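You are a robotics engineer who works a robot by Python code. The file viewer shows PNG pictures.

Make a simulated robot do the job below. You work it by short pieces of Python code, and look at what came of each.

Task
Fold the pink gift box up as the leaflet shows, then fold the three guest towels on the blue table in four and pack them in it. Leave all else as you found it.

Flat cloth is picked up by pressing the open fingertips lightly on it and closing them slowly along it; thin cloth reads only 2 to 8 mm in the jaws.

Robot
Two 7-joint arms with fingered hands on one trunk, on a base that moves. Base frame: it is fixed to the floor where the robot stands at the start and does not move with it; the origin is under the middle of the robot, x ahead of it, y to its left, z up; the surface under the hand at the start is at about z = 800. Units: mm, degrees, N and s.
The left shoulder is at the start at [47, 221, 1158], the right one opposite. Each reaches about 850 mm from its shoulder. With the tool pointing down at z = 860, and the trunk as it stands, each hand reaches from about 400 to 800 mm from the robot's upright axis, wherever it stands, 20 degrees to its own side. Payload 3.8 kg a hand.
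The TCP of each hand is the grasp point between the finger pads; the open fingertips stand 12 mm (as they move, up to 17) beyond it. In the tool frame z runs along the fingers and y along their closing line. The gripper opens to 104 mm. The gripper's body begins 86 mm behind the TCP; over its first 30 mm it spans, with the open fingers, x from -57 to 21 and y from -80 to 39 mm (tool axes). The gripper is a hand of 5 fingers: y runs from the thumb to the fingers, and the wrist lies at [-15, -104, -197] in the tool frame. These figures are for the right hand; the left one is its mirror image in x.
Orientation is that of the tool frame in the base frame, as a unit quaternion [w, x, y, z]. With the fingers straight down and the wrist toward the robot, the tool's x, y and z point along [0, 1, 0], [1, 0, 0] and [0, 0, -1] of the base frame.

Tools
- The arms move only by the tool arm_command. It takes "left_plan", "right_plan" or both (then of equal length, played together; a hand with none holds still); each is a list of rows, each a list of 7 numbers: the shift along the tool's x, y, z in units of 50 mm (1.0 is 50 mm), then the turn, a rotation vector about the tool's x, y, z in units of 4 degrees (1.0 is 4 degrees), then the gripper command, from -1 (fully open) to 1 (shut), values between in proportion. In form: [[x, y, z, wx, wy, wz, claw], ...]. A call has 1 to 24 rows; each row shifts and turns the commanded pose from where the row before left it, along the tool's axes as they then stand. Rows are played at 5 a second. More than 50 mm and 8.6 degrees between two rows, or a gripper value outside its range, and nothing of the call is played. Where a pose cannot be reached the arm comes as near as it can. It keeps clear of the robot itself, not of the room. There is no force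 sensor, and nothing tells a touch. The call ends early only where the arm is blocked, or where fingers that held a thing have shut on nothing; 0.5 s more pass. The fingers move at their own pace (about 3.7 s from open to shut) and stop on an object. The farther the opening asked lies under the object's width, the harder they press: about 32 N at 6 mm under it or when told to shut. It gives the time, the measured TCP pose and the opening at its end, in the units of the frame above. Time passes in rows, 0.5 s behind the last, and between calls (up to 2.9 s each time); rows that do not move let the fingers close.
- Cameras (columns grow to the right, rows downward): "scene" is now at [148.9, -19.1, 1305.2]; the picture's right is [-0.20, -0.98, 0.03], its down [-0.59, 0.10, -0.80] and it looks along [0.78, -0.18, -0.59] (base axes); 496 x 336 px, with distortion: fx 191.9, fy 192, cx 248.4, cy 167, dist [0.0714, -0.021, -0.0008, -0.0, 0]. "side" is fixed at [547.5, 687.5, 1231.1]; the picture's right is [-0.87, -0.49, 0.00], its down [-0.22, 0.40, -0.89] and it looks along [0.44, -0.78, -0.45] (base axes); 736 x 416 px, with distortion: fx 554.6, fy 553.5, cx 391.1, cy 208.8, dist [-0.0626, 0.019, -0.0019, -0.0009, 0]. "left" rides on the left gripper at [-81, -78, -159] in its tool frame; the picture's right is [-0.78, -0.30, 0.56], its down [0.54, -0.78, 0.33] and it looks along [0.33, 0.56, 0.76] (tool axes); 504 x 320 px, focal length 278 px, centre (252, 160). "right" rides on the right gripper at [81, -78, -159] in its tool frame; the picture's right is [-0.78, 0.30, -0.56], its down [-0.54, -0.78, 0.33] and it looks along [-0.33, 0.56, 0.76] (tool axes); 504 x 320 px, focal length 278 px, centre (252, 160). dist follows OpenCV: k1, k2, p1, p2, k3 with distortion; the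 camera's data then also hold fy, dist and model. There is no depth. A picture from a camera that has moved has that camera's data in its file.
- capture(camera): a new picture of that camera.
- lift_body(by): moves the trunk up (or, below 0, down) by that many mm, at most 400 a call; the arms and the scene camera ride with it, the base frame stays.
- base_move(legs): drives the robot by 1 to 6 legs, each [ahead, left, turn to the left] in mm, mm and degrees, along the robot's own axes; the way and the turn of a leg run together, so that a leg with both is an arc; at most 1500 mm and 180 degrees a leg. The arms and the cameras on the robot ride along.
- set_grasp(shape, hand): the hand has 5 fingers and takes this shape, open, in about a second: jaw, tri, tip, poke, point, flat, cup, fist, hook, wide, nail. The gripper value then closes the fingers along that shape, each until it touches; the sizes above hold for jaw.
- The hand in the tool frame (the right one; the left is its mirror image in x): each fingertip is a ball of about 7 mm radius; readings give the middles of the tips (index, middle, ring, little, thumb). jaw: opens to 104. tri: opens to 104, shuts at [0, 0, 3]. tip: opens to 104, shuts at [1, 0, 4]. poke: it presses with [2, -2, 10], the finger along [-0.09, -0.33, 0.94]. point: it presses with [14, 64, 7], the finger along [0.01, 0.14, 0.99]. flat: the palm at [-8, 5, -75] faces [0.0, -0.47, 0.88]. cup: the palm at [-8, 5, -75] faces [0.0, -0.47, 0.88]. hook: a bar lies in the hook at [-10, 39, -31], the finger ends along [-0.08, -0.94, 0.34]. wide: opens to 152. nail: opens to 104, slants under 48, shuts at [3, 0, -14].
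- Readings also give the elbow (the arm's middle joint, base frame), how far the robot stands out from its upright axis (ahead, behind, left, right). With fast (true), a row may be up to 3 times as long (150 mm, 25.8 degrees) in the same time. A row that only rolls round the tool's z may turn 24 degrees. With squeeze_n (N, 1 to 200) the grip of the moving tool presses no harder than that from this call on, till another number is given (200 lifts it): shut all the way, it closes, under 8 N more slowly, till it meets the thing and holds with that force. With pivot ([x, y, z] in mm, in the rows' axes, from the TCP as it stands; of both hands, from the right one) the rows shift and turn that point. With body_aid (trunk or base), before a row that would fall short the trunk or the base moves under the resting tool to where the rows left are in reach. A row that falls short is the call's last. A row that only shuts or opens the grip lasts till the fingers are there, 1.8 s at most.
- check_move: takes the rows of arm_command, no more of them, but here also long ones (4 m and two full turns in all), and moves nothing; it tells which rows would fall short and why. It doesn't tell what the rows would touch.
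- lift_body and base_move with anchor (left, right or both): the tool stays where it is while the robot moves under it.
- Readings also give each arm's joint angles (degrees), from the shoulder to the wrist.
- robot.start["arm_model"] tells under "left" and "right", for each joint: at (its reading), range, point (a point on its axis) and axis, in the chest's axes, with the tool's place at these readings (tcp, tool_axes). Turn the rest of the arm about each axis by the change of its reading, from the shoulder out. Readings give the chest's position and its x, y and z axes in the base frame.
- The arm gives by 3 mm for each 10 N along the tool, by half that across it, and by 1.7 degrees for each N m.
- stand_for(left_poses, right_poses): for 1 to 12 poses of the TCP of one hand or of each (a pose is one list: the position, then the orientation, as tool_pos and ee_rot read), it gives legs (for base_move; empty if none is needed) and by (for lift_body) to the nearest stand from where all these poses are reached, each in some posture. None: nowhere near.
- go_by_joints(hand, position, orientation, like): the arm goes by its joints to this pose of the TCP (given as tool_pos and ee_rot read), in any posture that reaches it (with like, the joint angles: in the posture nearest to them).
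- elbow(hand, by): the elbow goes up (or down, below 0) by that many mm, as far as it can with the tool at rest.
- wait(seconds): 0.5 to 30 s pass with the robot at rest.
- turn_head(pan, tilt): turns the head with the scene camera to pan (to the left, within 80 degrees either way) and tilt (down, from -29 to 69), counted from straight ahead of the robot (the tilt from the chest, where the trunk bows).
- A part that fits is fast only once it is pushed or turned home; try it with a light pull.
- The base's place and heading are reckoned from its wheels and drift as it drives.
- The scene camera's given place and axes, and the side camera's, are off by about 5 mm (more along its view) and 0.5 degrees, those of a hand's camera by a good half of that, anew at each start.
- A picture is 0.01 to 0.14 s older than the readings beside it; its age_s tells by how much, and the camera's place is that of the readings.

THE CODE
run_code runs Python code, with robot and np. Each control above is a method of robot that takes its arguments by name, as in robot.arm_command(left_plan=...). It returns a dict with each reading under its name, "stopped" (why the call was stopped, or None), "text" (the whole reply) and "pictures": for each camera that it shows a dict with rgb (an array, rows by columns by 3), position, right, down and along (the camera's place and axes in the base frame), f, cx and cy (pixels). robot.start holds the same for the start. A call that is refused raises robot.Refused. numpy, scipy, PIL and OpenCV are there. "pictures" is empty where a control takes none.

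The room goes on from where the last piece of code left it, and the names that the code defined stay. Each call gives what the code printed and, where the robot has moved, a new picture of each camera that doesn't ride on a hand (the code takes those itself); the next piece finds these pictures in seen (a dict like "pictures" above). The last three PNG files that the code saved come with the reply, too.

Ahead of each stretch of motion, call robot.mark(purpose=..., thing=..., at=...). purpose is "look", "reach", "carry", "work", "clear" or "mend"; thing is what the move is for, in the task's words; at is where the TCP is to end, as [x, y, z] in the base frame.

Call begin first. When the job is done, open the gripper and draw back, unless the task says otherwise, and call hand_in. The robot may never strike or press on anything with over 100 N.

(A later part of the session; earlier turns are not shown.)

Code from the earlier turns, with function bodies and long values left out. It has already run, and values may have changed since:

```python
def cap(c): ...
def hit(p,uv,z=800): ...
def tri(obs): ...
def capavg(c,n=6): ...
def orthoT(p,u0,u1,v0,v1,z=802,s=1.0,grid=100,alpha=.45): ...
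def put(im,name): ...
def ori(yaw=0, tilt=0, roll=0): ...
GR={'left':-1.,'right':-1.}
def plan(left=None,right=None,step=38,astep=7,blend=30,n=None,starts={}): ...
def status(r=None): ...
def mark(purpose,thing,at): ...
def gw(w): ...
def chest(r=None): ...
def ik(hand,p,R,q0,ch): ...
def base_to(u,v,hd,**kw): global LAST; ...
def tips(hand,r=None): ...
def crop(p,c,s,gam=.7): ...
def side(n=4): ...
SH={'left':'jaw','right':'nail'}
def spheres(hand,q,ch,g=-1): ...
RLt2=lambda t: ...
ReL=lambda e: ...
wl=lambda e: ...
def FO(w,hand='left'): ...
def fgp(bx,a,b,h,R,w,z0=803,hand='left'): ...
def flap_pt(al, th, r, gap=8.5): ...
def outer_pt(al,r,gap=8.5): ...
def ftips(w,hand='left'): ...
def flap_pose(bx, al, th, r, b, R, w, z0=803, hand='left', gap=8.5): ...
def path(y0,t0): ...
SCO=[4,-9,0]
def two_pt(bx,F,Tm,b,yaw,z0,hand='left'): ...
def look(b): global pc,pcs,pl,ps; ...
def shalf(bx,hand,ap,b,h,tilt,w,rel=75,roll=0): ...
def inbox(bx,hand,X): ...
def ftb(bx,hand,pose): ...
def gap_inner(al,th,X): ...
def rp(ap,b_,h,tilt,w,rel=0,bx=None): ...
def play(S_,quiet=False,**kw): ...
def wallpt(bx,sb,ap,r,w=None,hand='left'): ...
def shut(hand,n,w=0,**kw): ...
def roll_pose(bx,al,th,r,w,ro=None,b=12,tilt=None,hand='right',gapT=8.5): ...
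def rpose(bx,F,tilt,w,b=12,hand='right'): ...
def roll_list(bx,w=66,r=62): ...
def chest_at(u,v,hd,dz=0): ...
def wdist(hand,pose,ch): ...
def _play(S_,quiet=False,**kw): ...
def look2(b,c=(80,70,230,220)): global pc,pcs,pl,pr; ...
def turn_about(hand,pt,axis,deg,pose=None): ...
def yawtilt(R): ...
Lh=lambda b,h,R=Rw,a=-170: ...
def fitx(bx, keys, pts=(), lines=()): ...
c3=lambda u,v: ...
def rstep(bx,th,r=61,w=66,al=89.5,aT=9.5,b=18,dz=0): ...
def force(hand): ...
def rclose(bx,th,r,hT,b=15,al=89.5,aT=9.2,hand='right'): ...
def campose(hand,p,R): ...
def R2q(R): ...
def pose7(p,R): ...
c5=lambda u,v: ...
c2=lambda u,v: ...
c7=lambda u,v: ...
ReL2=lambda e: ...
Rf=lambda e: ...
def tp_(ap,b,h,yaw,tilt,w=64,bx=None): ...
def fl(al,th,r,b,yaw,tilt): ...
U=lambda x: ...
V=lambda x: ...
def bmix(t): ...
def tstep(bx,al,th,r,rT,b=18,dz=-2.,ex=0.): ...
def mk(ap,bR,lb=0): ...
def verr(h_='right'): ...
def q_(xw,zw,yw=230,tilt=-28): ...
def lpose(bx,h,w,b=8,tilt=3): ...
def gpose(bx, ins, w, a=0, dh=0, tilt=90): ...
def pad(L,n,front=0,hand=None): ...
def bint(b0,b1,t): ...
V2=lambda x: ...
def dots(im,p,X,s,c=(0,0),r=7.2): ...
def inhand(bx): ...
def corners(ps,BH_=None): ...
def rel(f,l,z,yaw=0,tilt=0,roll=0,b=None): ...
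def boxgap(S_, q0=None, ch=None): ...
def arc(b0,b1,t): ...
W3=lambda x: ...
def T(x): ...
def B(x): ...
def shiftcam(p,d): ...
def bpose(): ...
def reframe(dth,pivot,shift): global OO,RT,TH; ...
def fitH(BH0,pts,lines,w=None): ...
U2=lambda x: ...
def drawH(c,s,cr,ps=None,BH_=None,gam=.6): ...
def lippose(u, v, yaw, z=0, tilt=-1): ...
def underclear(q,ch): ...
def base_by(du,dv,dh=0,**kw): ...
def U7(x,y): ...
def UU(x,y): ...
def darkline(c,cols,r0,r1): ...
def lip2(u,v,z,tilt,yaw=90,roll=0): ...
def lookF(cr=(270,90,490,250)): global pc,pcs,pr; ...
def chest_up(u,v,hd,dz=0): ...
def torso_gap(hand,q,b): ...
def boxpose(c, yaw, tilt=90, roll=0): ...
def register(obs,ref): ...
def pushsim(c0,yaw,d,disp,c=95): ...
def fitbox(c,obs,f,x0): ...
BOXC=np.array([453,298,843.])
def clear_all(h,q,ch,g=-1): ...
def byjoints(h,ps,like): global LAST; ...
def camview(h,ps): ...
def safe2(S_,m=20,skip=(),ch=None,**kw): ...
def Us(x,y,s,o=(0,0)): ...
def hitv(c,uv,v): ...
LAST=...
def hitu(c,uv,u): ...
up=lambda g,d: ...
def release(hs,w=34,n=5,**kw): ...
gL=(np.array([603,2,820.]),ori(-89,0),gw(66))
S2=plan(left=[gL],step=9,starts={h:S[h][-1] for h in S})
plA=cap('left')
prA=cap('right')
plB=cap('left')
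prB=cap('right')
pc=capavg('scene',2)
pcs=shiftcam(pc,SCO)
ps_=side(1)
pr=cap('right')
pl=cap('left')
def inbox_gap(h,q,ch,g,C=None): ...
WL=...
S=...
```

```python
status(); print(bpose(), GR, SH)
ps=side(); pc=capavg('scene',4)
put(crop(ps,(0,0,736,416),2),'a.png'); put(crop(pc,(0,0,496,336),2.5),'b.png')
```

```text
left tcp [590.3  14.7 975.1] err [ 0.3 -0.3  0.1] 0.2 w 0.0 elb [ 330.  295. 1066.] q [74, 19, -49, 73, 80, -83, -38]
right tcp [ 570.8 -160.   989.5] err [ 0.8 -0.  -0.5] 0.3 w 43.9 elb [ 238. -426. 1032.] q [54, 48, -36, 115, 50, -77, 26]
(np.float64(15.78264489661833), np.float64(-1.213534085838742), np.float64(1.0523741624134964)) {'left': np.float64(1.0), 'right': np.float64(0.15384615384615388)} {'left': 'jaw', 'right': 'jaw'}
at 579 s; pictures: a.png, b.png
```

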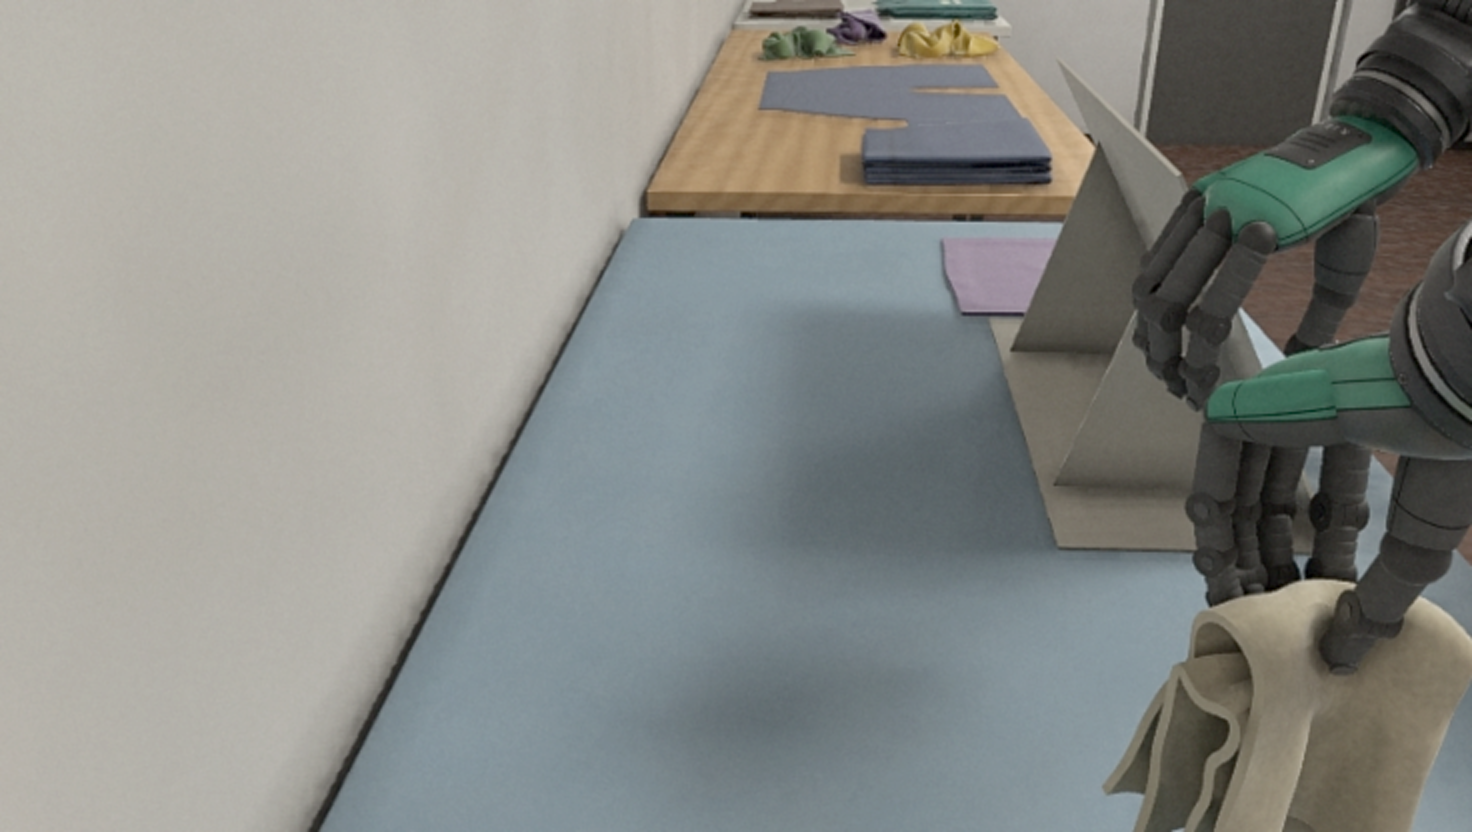

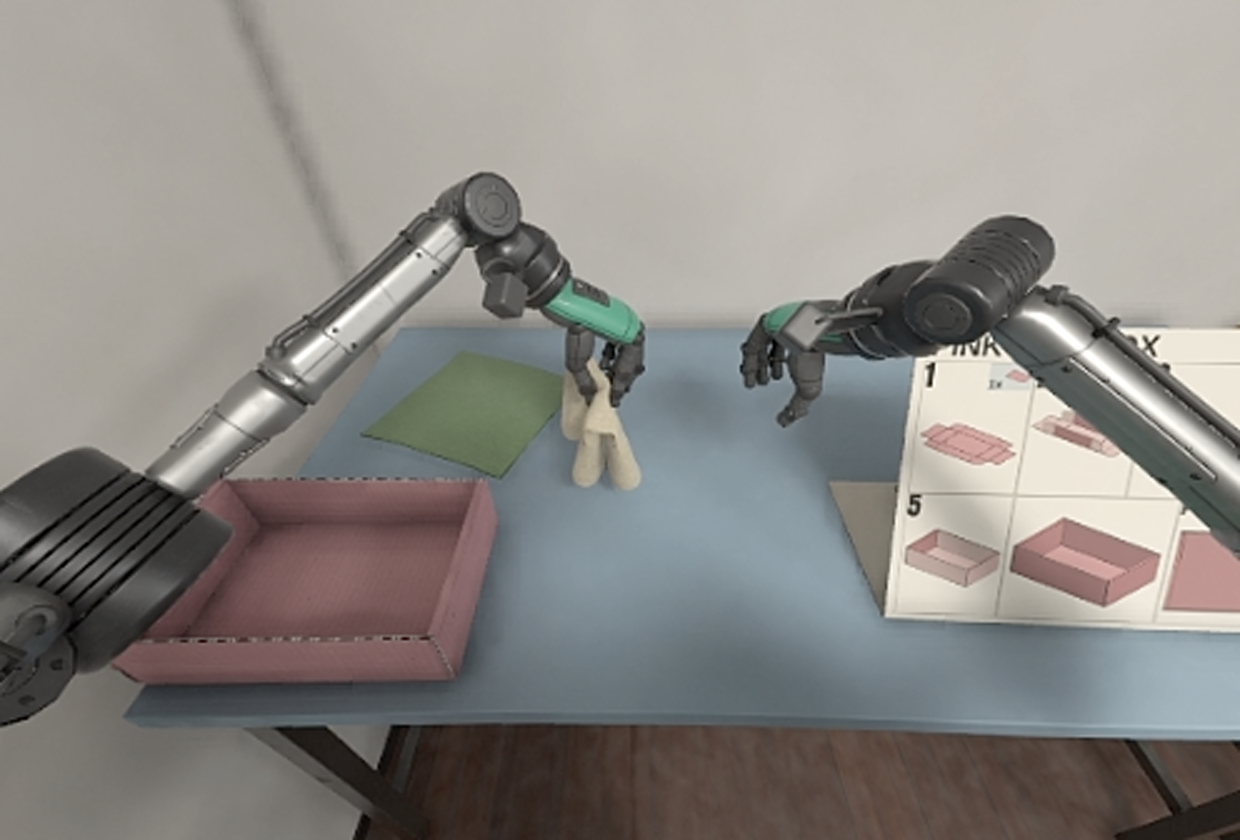

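```python
for t in np.linspace(0,1,4):
    ch=chest_at(16+4*t,-1-79*t,1+11*t)
    print(t,{h:clear_all(h,np.array(LAST[h+'_joint angles'],float),ch,GR[h]) for h in('left','right')})
oc=orthoT(shiftcam(pc,SCO),300,700,50,520,z=886,s=2,grid=50); put(oc,'a.png')
pl=capavg('left',3); pr=capavg('right',3); put(np.vstack([crop(pl,(0,0,504,320),1.8),crop(pr,(0,0,504,320),1.8)]),'b.png')
print(tips('left'))
```

```text
0.0 {'left': {'box': 127, 'table': 162, 'wall': 159, 'stand': 256}, 'right': {'box': 308, 'table': 174, 'wall': 603, 'stand': 68}}
0.3333333333333333 {'left': {'box': 131, 'table': 162, 'wall': 165, 'stand': 267}, 'right': {'box': 299, 'table': 174, 'wall': 602, 'stand': 78}}
0.6666666666666666 {'left': {'box': 136, 'table': 162, 'wall': 174, 'stand': 277}, 'right': {'box': 290, 'table': 174, 'wall': 601, 'stand': 82}}
1.0 {'left': {'box': 128, 'table': 162, 'wall': 183, 'stand': 287}, 'right': {'box': 280, 'table': 174, 'wall': 599, 'stand': 85}}
[[586.2   9.4 970.4]
 [602.2  12.5 970.2]
 [617.7  19.4 972.9]
 [633.4  21.4 987.6]
 [588.9  31.6 972. ]]
at 579 s; pictures: a.png, b.png
```

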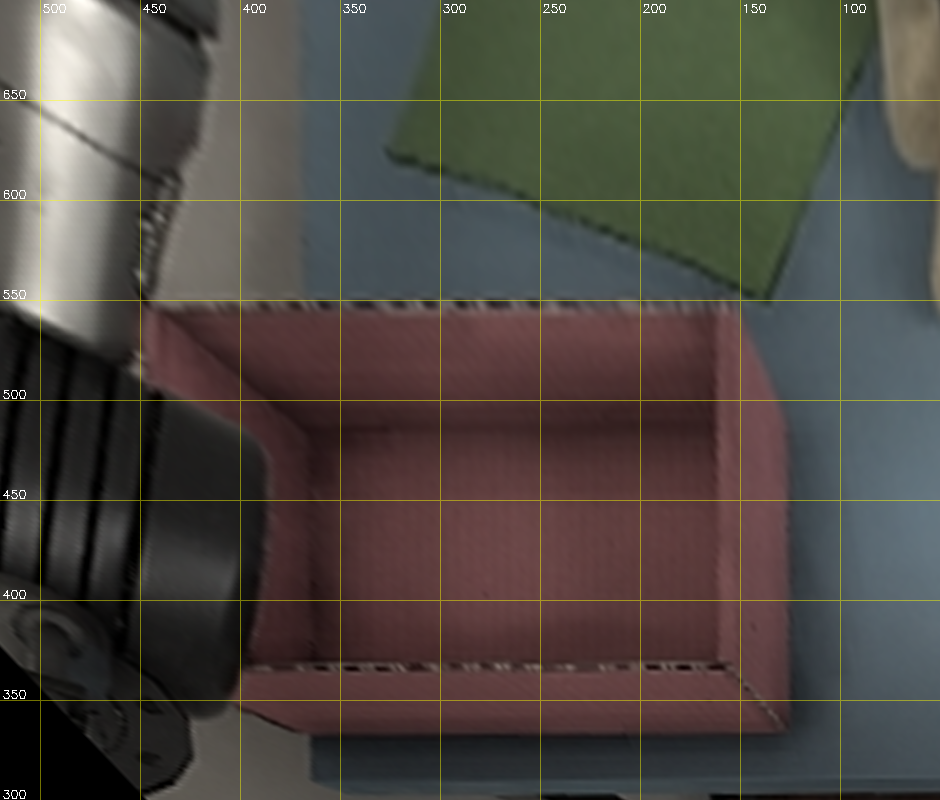

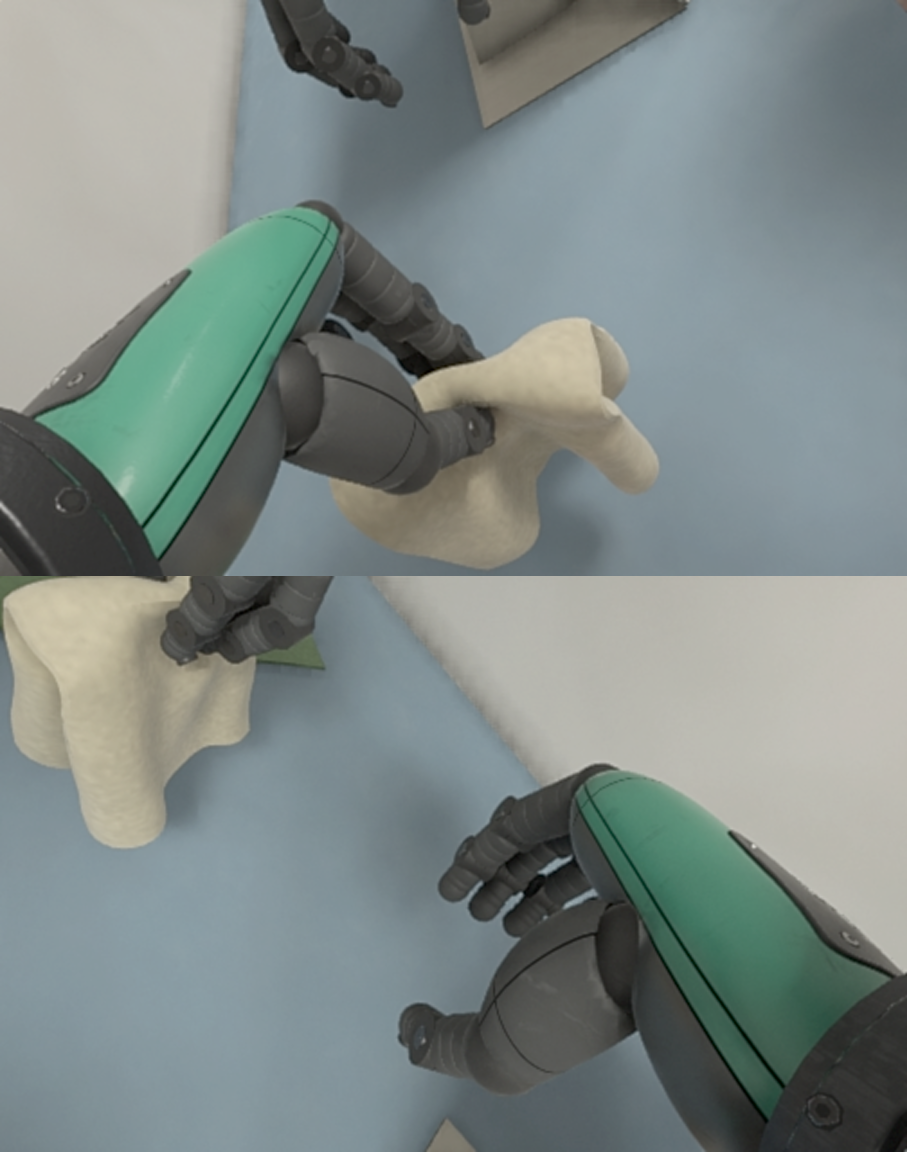

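```python
mark('carry','beige guest towel to the pink gift box',[580,45,975])
base_to(20,-80,12)
pc=capavg('scene',4)
oc=orthoT(shiftcam(pc,SCO),300,700,50,520,z=886,s=2,grid=50); put(oc,'a.png')
S=plan(left=[([520,130,1005],ori(-86,-10)),([447,330,1000],ori(-90,-25)),([444,378,915],ori(-90,-30)),([444,340,833],ori(-90,-30))],step=26,astep=6)
try: q=safe2(S,skip=('box',),dry=True); print(inbox_gap('left',q['left'],chest(),1,C=np.array([457,302,843])))
except Exception as e: print(e)
```

```text
leg [ -4.8 -78.9] 10.9
base [ 19.9 -83.    0. ] 11.7 None [640.0, 390.0, 370.0, 510.0]
left tcp [581.9  41.6 975.3] err [0. 0. 0.] 0.0 w 0.0 elb [ 272.  269. 1066.] q [74, 18, -49, 72, 80, -83, -38]
right tcp [ 594.4 -133.5  989.3] err [0. 0. 0.] 0.0 w 43.9 elb [ 317. -456. 1032.] q [54, 48, -36, 115, 50, -77, 26]
21 rows {'left box': -9, 'left wall': 50} {'left': [58, 54, -53, 89, 75, -91, -74]}
(48, 'knuck')
at 581 s; pictures: scene, side, a.png
```

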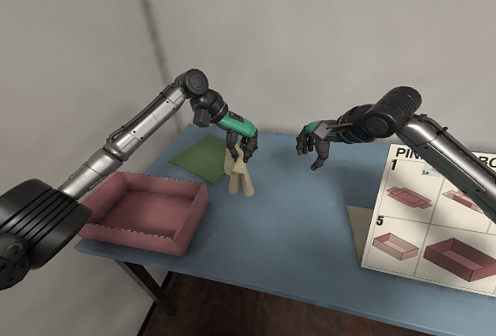

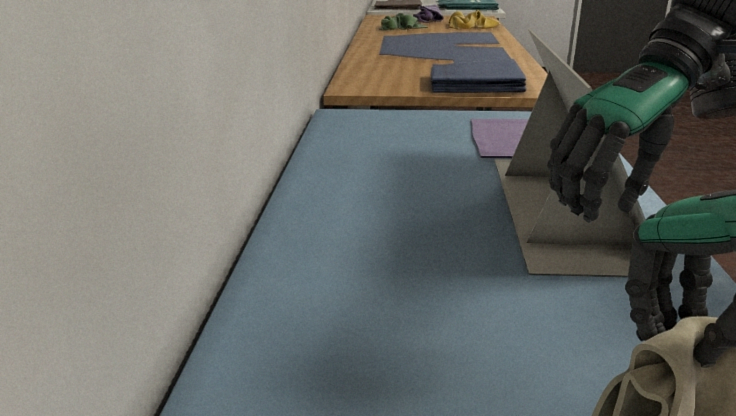

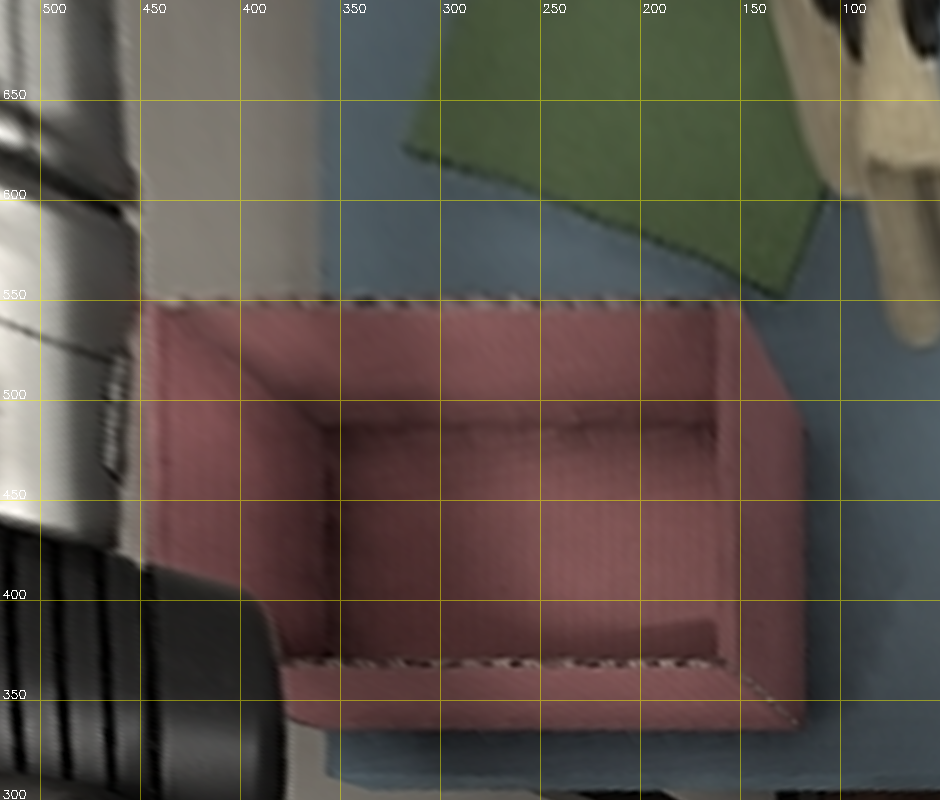

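```python
BOXC=np.array([458.,301,843])
mark('carry','beige guest towel into the pink gift box',[447,345,975])
S=plan(left=[([520,140,1005],ori(-86,-10)),([449,300,1003],ori(-90,-22)),([447,345,975],ori(-90,-28))],step=28,astep=6,blend=50)
safe2(S,skip=('box',))
pc=capavg('scene',4); pl=capavg('left',3); pr=capavg('right',3)
put(crop(pc,(40,70,260,290),4),'a.png'); put(np.vstack([crop(pl,(0,0,504,320),1.8),crop(pr,(0,0,504,320),1.8)]),'b.png')
```

```text
14 rows {'left wall': 53} {'left': [73, 55, -50, 89, 84, -106, -72]}
left tcp [445.9 346.6 973.7] err [-1.1  1.6 -1.3] 0.4 w 0.0 elb [ 150.  403. 1102.] q [74, 55, -51, 89, 85, -105, -72]
right tcp [ 594.  -132.2  989.3] err [-0.4  1.4  0. ] 0.0 w 43.9 elb [ 316. -456. 1032.] q [54, 48, -36, 115, 50, -77, 26]
at 585 s; pictures: scene, side, a.png, b.png
```

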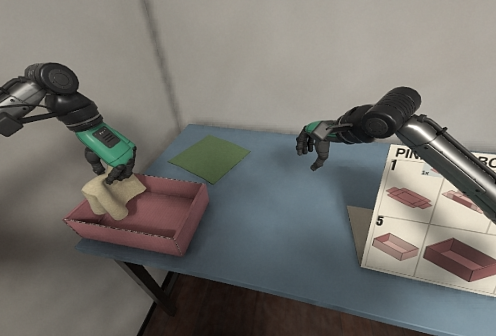

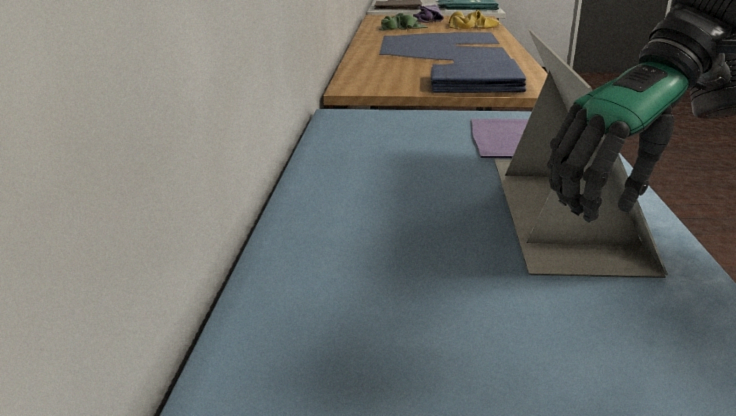

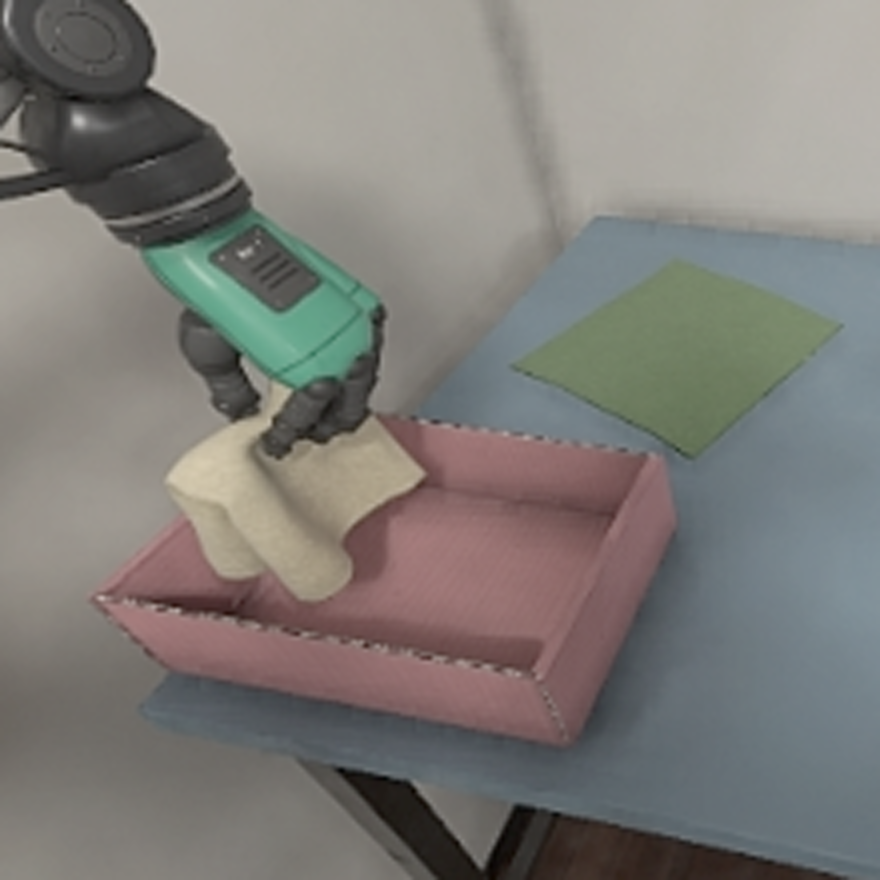

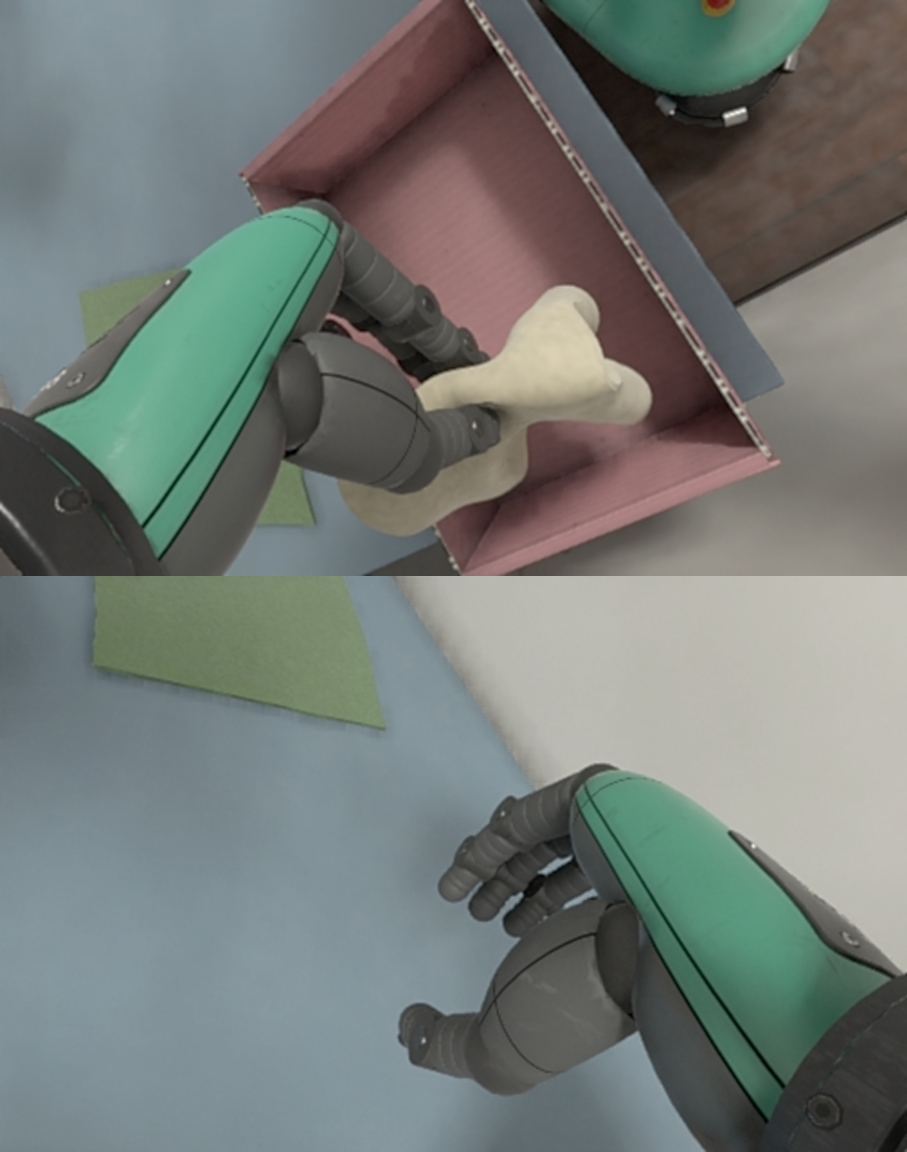

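```python
sc=shiftcam(pc,SCO)
for nm,a,b in (('-v leg near end',(325,590),(582,305)),('+v leg near end',(238,570),(638,405)),('ridge near end',(172,482),(606,385))):
    X,e=tri([(sc,Us(*a,4,(40,70))),(pl,Us(*b,1.8))]); print(nm,T(X).round(),e)
for z in (880,890,900): print('far corner -v leg',z,T(hit(sc,Us(427,475,4,(40,70)),z)).round(), '+v far',T(hit(pl,Us(345,500,1.8),z)).round(),T(hit(pl,Us(400,535,1.8),z)).round(),T(hit(pl,Us(520,480,1.8),z)).round())
```

```text
-v leg near end [415. 348. 847.] [4.1, 4.1]
+v leg near end [418. 413. 851.] [3.1, 3.1]
ridge near end [403. 375. 965.] [1.1, 1.1]
far corner -v leg 880 [503. 315. 880.] +v far [605. 377. 880.] [580. 413. 880.] [490. 415. 880.]
far corner -v leg 890 [495. 306. 890.] +v far [596. 376. 890.] [572. 410. 890.] [485. 412. 890.]
far corner -v leg 900 [487. 297. 900.] +v far [587. 375. 900.] [564. 407. 900.] [480. 409. 900.]
at 585 s; pictures: none, as the robot has not moved
```

```python
mark('carry','beige guest towel into the pink gift box',[448,358,895])
S=plan(left=[([448,392,958],ori(-90,-32)),([448,402,926],ori(-90,-36)),([448,375,915],ori(-90,-38)),([448,358,895],ori(-90,-38))],step=16,astep=4,blend=15)
q=safe2(S,skip=('box',),dry=True,m=18)
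qq=np.array(LAST['left_joint angles'],float)
for s in S['left']:
    qq,e=ik('left',s[0],s[1],qq,chest()); print(s[0].round(),inbox_gap('left',qq,chest(),1),clear_all('left',qq,chest(),1)['wall'],qq.round())
```

```text
10 rows {'left box': -6, 'left wall': 48} {'left': [67, 55, -56, 92, 72, -98, -71]}
[447. 353. 972.] (99, 'fing') 50 [  74.   55.  -52.   88.   84. -105.  -73.]
[447. 367. 967.] (95, 'fing') 49 [  74.   56.  -52.   87.   83. -105.  -75.]
[448. 381. 962.] (84, 'thumb') 48 [  73.   56.  -52.   86.   81. -105.  -77.]
[448. 392. 952.] (70, 'fing') 48 [  73.   57.  -53.   85.   79. -104.  -78.]
[448. 398. 939.] (56, 'fing') 48 [  71.   57.  -54.   86.   77. -102.  -79.]
[448. 395. 925.] (47, 'thumb') 48 [  70.   57.  -54.   87.   75. -101.  -77.]
[448. 383. 918.] (53, 'thumb') 50 [  69.   56.  -55.   89.   74. -100.  -75.]
[448. 371. 909.] (56, 'fing') 52 [  68.   55.  -56.   91.   73. -100.  -73.]
[448. 362. 900.] (53, 'fing') 54 [ 67.  55. -56.  91.  72. -99. -72.]
[448. 358. 895.] (51, 'fing') 55 [ 67.  55. -56.  92.  72. -98. -71.]
at 585 s; pictures: none, as the robot has not moved
```

```python
mark('carry','beige guest towel into the pink gift box',[448,355,897])
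S=plan(left=[([448,362,944],ori(-90,-32)),([448,400,938],ori(-90,-36)),([448,396,922],ori(-90,-38)),([448,372,913],ori(-90,-38)),([448,355,897],ori(-90,-38))],step=16,astep=4,blend=12)
safe2(S,skip=('box',))
def views(box=(40,70,260,290),s=4):
    global pc,pl,pr,sc
    pc=capavg('scene',4); pl=capavg('left',3); pr=capavg('right',3); sc=shiftcam(pc,SCO)
    put(crop(pc,box,s),'a.png'); put(np.vstack([crop(pl,(0,0,504,320),1.8),crop(pr,(0,0,504,320),1.8)]),'b.png')
views((50,130,230,280),5)
```

```text
10 rows {'left box': -4, 'left wall': 48} {'left': [67, 54, -56, 92, 72, -99, -71]}
left tcp [447.6 355.4 896.4] err [-0.4  0.4 -0.6] 0.1 w 0.0 elb [ 146.  399. 1079.] q [67, 55, -57, 92, 72, -98, -71]
right tcp [ 594.1 -132.3  989.2] err [-0.4  1.2 -0.1] 0.0 w 43.9 elb [ 316. -456. 1032.] q [54, 48, -36, 115, 50, -77, 26]
at 588 s; pictures: scene, side, a.png, b.png
```

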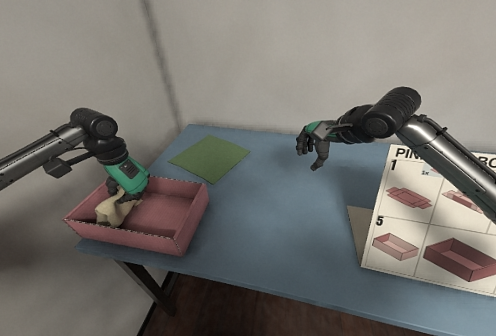

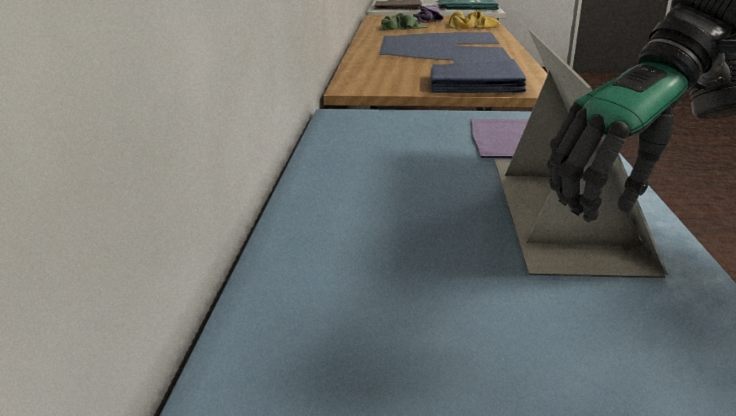

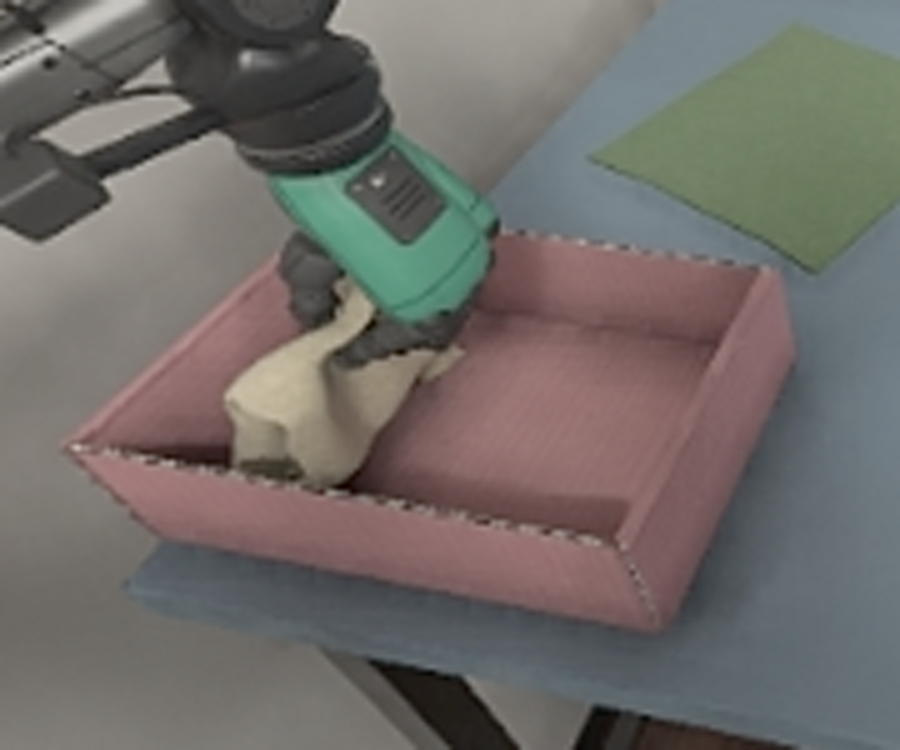

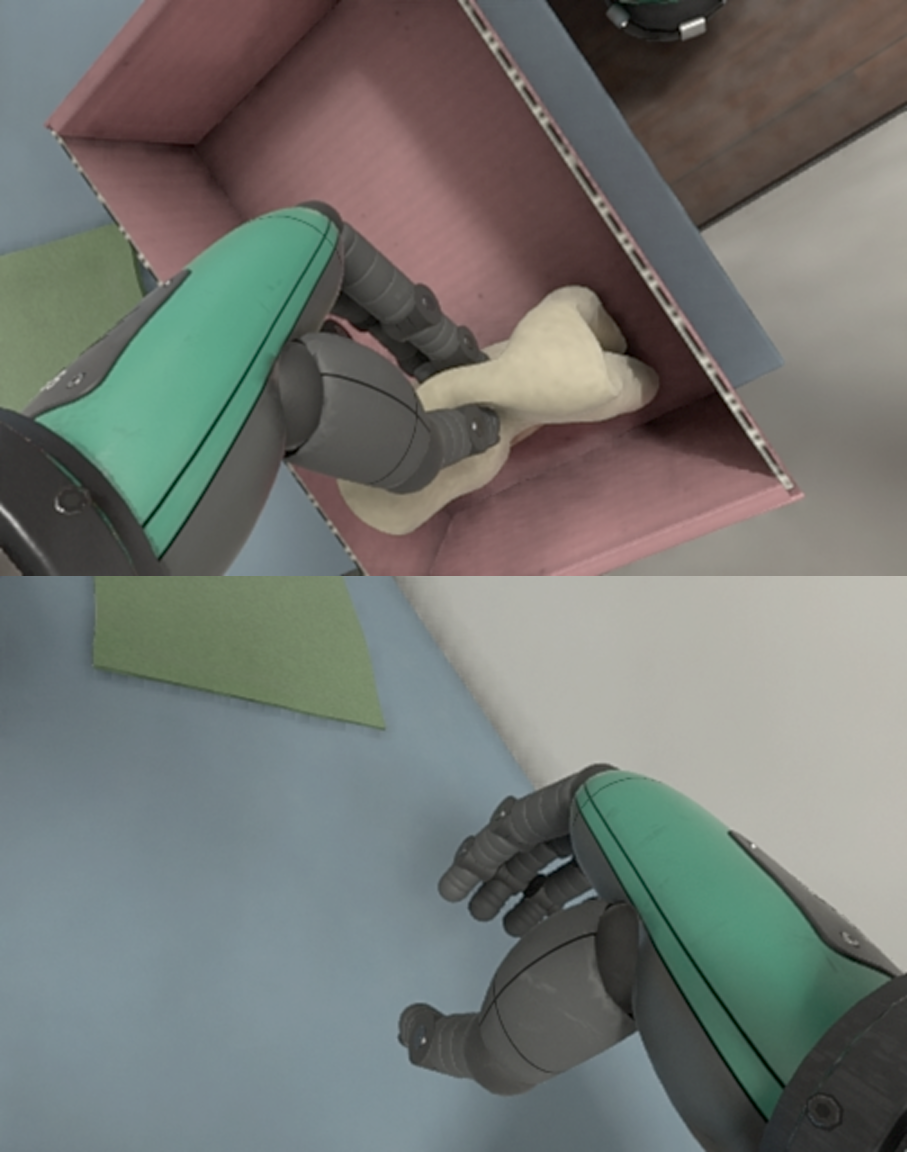

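```python
for nm,b in (('-v end',(622,342)),('+v end',(657,385))):
    print(nm,[T(hit(pl,Us(*b,1.8),z)).round() for z in (808,820)])
for z in (808,820,840): print('far corner',z,T(hit(sc,Us(463,352,5,(50,130)),z)).round(),T(hit(sc,Us(430,378,5,(50,130)),z)).round(),T(hit(sc,Us(350,480,5,(50,130)),z)).round())
put(crop(capavg('scene',10),(85,170,160,235),12),'a.png')
```

```text
-v end [array([401., 401., 808.]), array([399., 397., 820.])]
+v end [array([399., 429., 808.]), array([397., 424., 820.])]
far corner 808 [510. 361. 808.] [488. 368. 808.] [415. 365. 808.]
far corner 820 [502. 351. 820.] [480. 358. 820.] [409. 355. 820.]
far corner 840 [488. 334. 840.] [467. 340. 840.] [399. 338. 840.]
at 588 s; pictures: a.png
```

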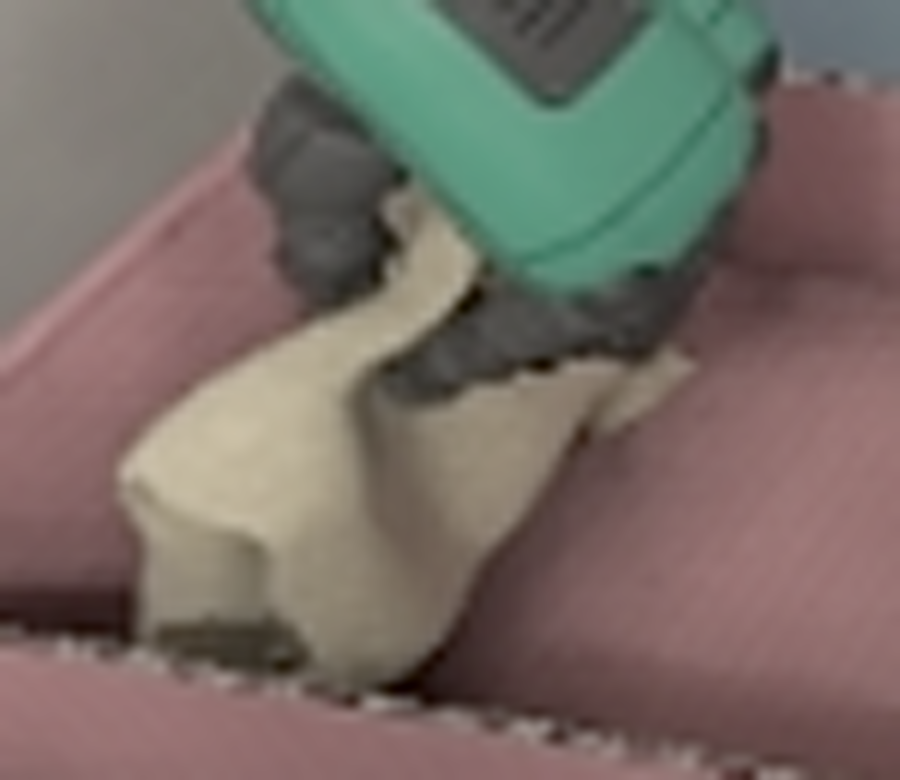

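```python
mark('carry','beige guest towel into the pink gift box',[450,315,838])
S=plan(left=[([449,326,895],ori(-90,-38)),([450,314,868],ori(-90,-38)),([450,315,838],ori(-90,-38))],step=15,astep=4,blend=12)
q=safe2(S,skip=('box',),dry=True); print(inbox_gap('left',q['left'],chest(),1)); X,nm=spheres('left',q['left'],chest(),1); j=(X[:,2]-X[:,3]).argmin(); print(nm[j],X[j])
play(S)
views((50,130,230,280),5); print(tips('left'))
```

```text
7 rows {'left box': -8, 'left wall': 56} {'left': [62, 50, -60, 93, 68, -93, -66]}
(42, 'knuck')
fing [460.95112397 311.94934222 830.53961303   8.        ]
left tcp [449.5 316.  837.6] err [-0.5  1.  -0.4] 0.2 w 0.0 elb [ 154.  386. 1057.] q [64, 51, -61, 93, 69, -92, -66]
right tcp [ 594.  -132.3  989.3] err [-0.5  1.3  0. ] 0.0 w 43.9 elb [ 318. -456. 1032.] q [54, 48, -36, 115, 50, -77, 26]
[[442.7 316.5 832.4]
 [459.5 315.3 831.5]
 [476.6 317.  836.7]
 [493.1 307.8 846.9]
 [450.  331.9 845.4]]
at 589 s; pictures: scene, side, a.png, b.png
```

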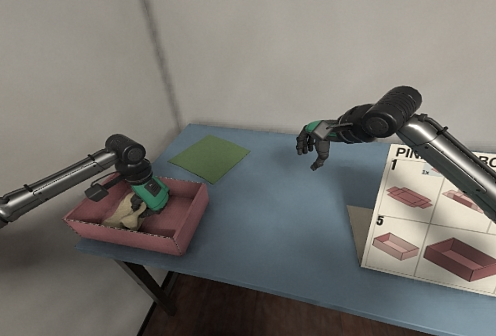

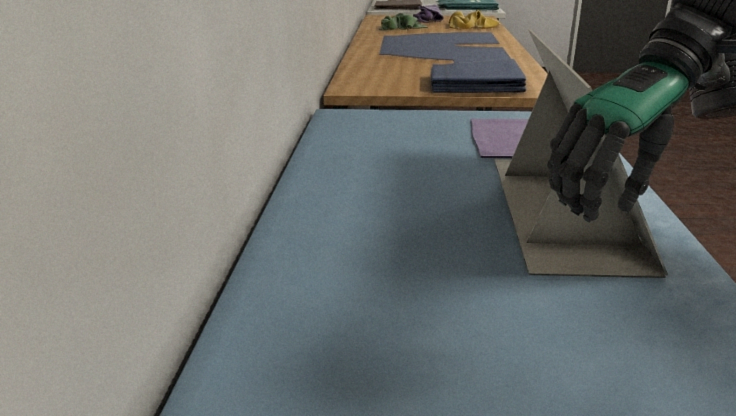

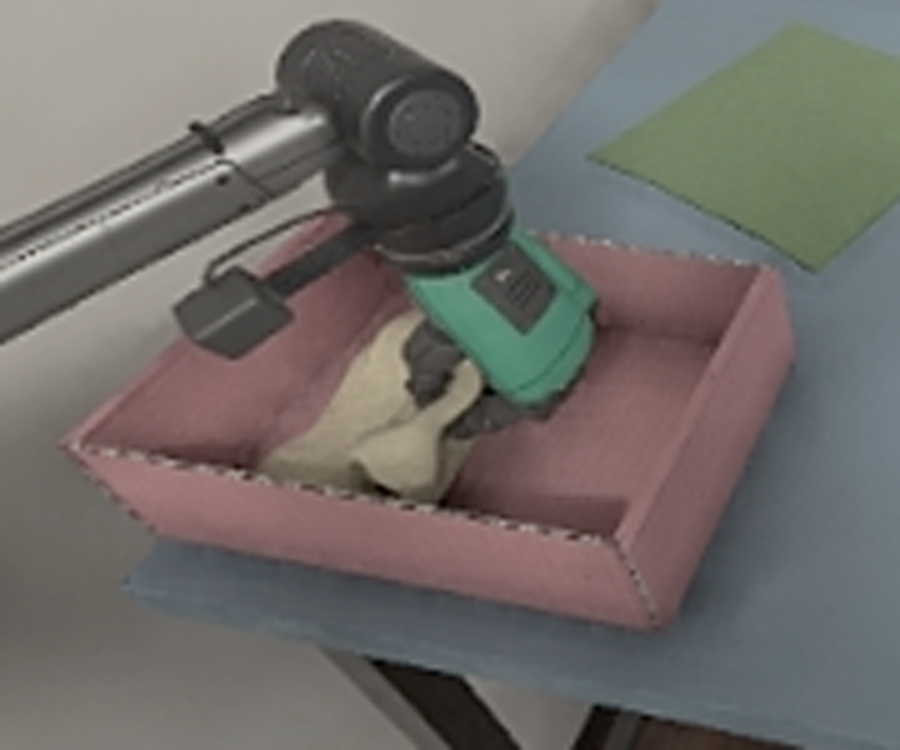

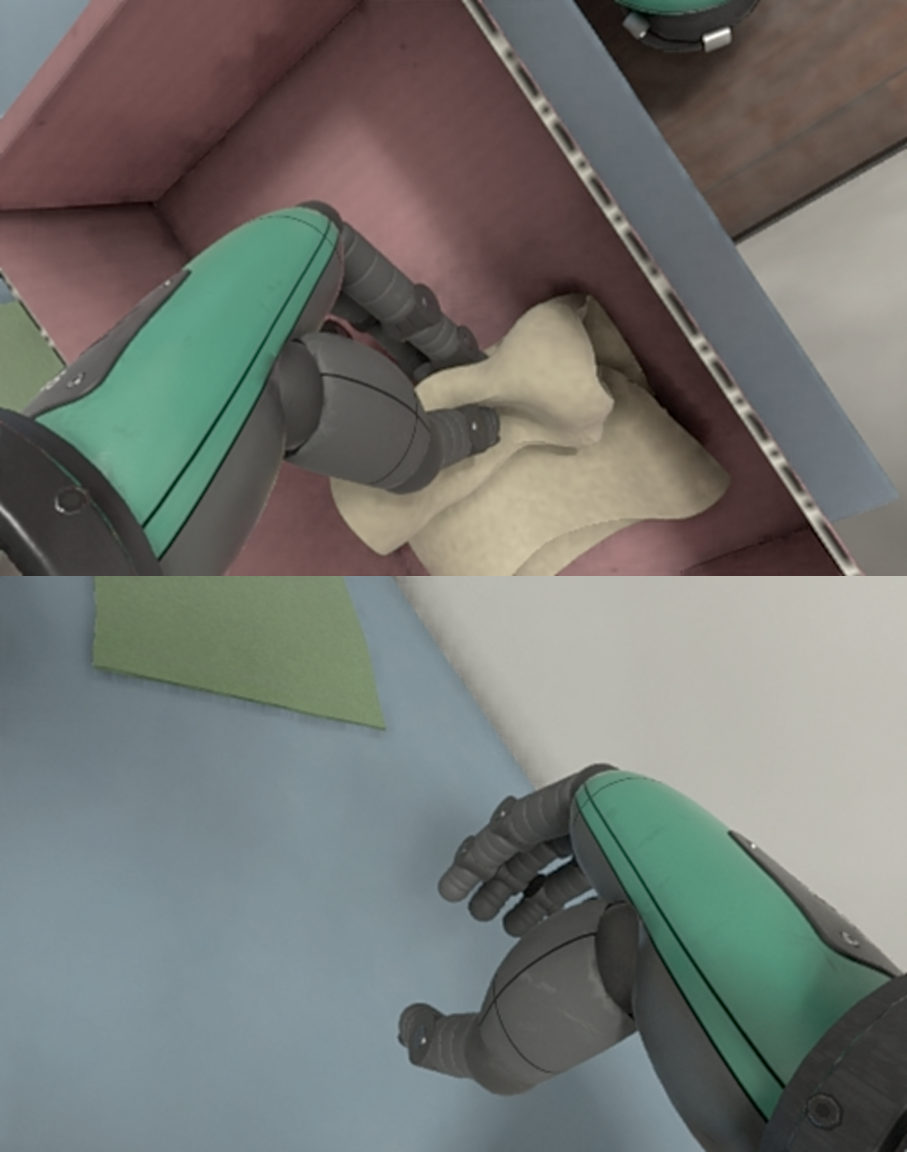

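```python
put(np.hstack([orthoT(pl,340,580,200,470,z=820,s=2.5,grid=50,alpha=.3),orthoT(sc,340,580,200,470,z=820,s=2.5,grid=50,alpha=.3)]),'a.png')
```

```text
at 589 s; pictures: a.png
```

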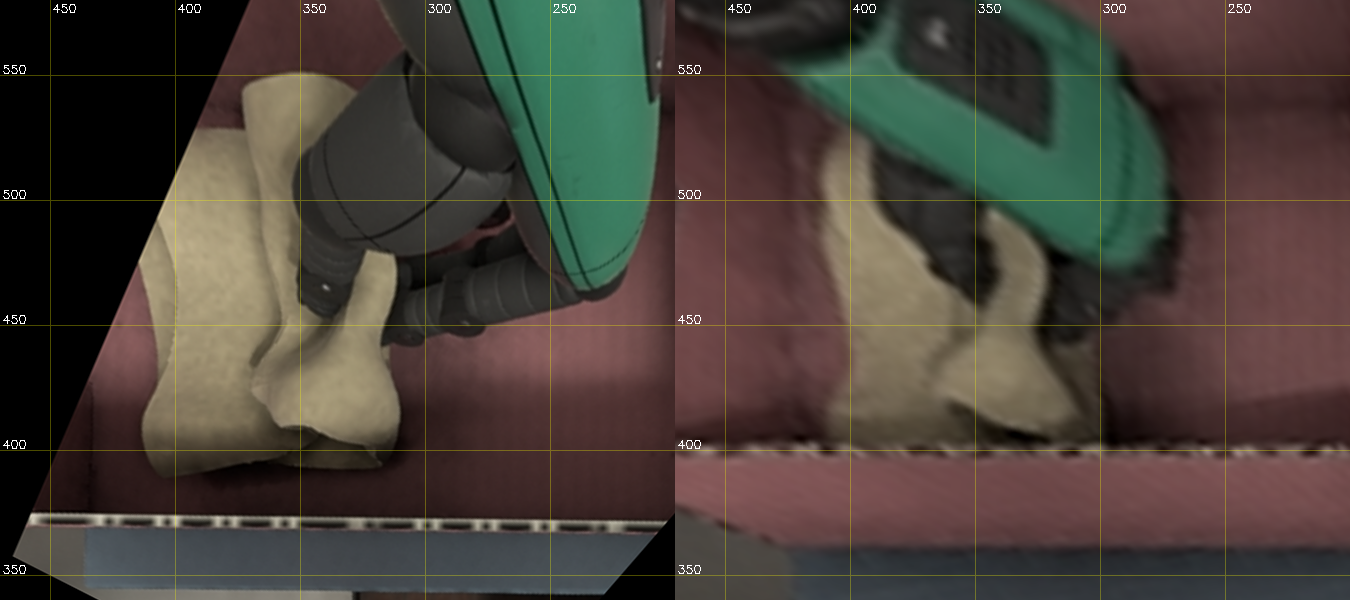

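```python
R=ori(-90,-54); p0=np.array([452,310,835.]); p1=p0-R[:,1]*11
S1=plan(left=[(p0,R)],step=15,astep=5)
S1['left']+= [(p0+(p1-p0)*k,R,gw(34)) for k in (.15,.45,.8,1,1)]
st=(p1,R,gw(34))
S2=plan(left=[(p1-R[:,2]*42+[0,-6,-8],R),([455,250,915],ori(-88,-42)),([470,215,975],ori(-75,-25))],step=18,astep=6,blend=15,starts={'left':st})
qq=np.array(LAST['left_joint angles'],float)
for s in S1['left']+S2['left']:
    qq,e=ik('left',s[0],s[1],qq,chest()); X,nm=spheres('left',qq,chest(),s[2]); print(s[0].round(),round(e),inbox_gap('left',qq,chest(),s[2]),round((X[:,2]-X[:,3]).min()),clear_all('left',qq,chest(),1)['wall'],qq.round())
```

```text
[450. 314. 838.] 0 (41, 'knuck') 822 69 [ 64.  50. -63.  93.  66. -93. -64.]
[451. 313. 837.] 0 (40, 'knuck') 821 73 [ 65.  49. -65.  94.  63. -95. -62.]
[451. 312. 836.] 0 (39, 'knuck') 820 77 [ 65.  48. -67.  94.  59. -96. -60.]
[452. 311. 835.] 0 (39, 'knuck') 819 81 [ 66.  46. -69.  94.  56. -98. -58.]
[452. 310. 835.] 0 (38, 'knuck') 819 84 [ 66.  46. -70.  94.  54. -98. -57.]
[452. 311. 836.] 0 (39, 'knuck') 807 83 [ 66.  46. -69.  94.  55. -98. -58.]
[452. 313. 839.] 0 (39, 'knuck') 809 82 [ 67.  46. -69.  95.  55. -99. -58.]
[452. 315. 842.] 0 (39, 'knuck') 812 81 [ 67.  46. -69.  95.  55. -99. -58.]
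[452. 316. 844.] 0 (39, 'knuck') 814 80 [ 67.  46. -69.  95.  55. -99. -58.]
[452. 316. 844.] 0 (39, 'knuck') 814 80 [ 67.  46. -69.  95.  55. -99. -58.]
[452. 307. 848.] 0 (39, 'knuck') 818 83 [  67.   46.  -69.   95.   55. -100.  -57.]
[452. 291. 855.] 0 (28, 'knuck') 825 88 [  68.   44.  -69.   96.   56. -102.  -55.]
[452. 276. 865.] 0 (20, 'knuck') 835 91 [  69.   43.  -69.   97.   57. -103.  -54.]
[453. 267. 880.] 0 (28, 'fing') 851 90 [  70.   43.  -67.   98.   60. -104.  -53.]
[454. 260. 895.] 0 (27, 'fing') 867 89 [  71.   43.  -64.   98.   64. -104.  -53.]
[455. 252. 911.] 0 (35, 'fing') 884 88 [  71.   43.  -62.   98.   68. -105.  -52.]
[458. 243. 926.] 0 (44, 'fing') 900 89 [  72.   43.  -59.   97.   71. -105.  -51.]
[461. 235. 941.] 0 (54, 'fing') 916 89 [  72.   43.  -57.   96.   74. -105.  -48.]
[465. 226. 956.] 0 (62, 'fing') 932 90 [  73.   42.  -54.   95.   77. -105.  -45.]
[468. 219. 968.] 0 (68, 'fing') 946 91 [  73.   42.  -52.   94.   79. -104.  -43.]
[470. 215. 975.] 0 (73, 'fing') 953 92 [  73.   41.  -50.   94.   81. -104.  -42.]
at 589 s; pictures: none, as the robot has not moved
```

```python
mark('clear','beige guest towel',[470,255,955])
S2=plan(left=[(p1-R[:,2]*42+[0,-6,-8],R),([455,256,912],ori(-88,-42)),([470,255,955],ori(-78,-28))],step=18,astep=6,blend=15,starts={'left':st})
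safe2({'left':S1['left']+S2['left']},skip=('box',))
views((50,130,230,280),5)
put(np.hstack([orthoT(pl,340,580,200,470,z=825,s=2.5,grid=50,alpha=.3),orthoT(sc,340,580,200,470,z=825,s=2.5,grid=50,alpha=.3)]),'c.png')
```

```text
20 rows {'left box': -18} {'left': [72, 45, -52, 91, 79, -103, -50]}
left tcp [469.  255.8 954.3] err [-1.   0.8 -0.7] 0.2 w 35.0 elb [ 190.  371. 1077.] q [71, 45, -51, 92, 79, -104, -50]
right tcp [ 594.1 -132.3  989.2] err [-0.4  1.2 -0.1] 0.0 w 43.9 elb [ 318. -456. 1031.] q [54, 48, -36, 115, 50, -77, 26]
at 594 s; pictures: scene, side, a.png, b.png, c.png
```

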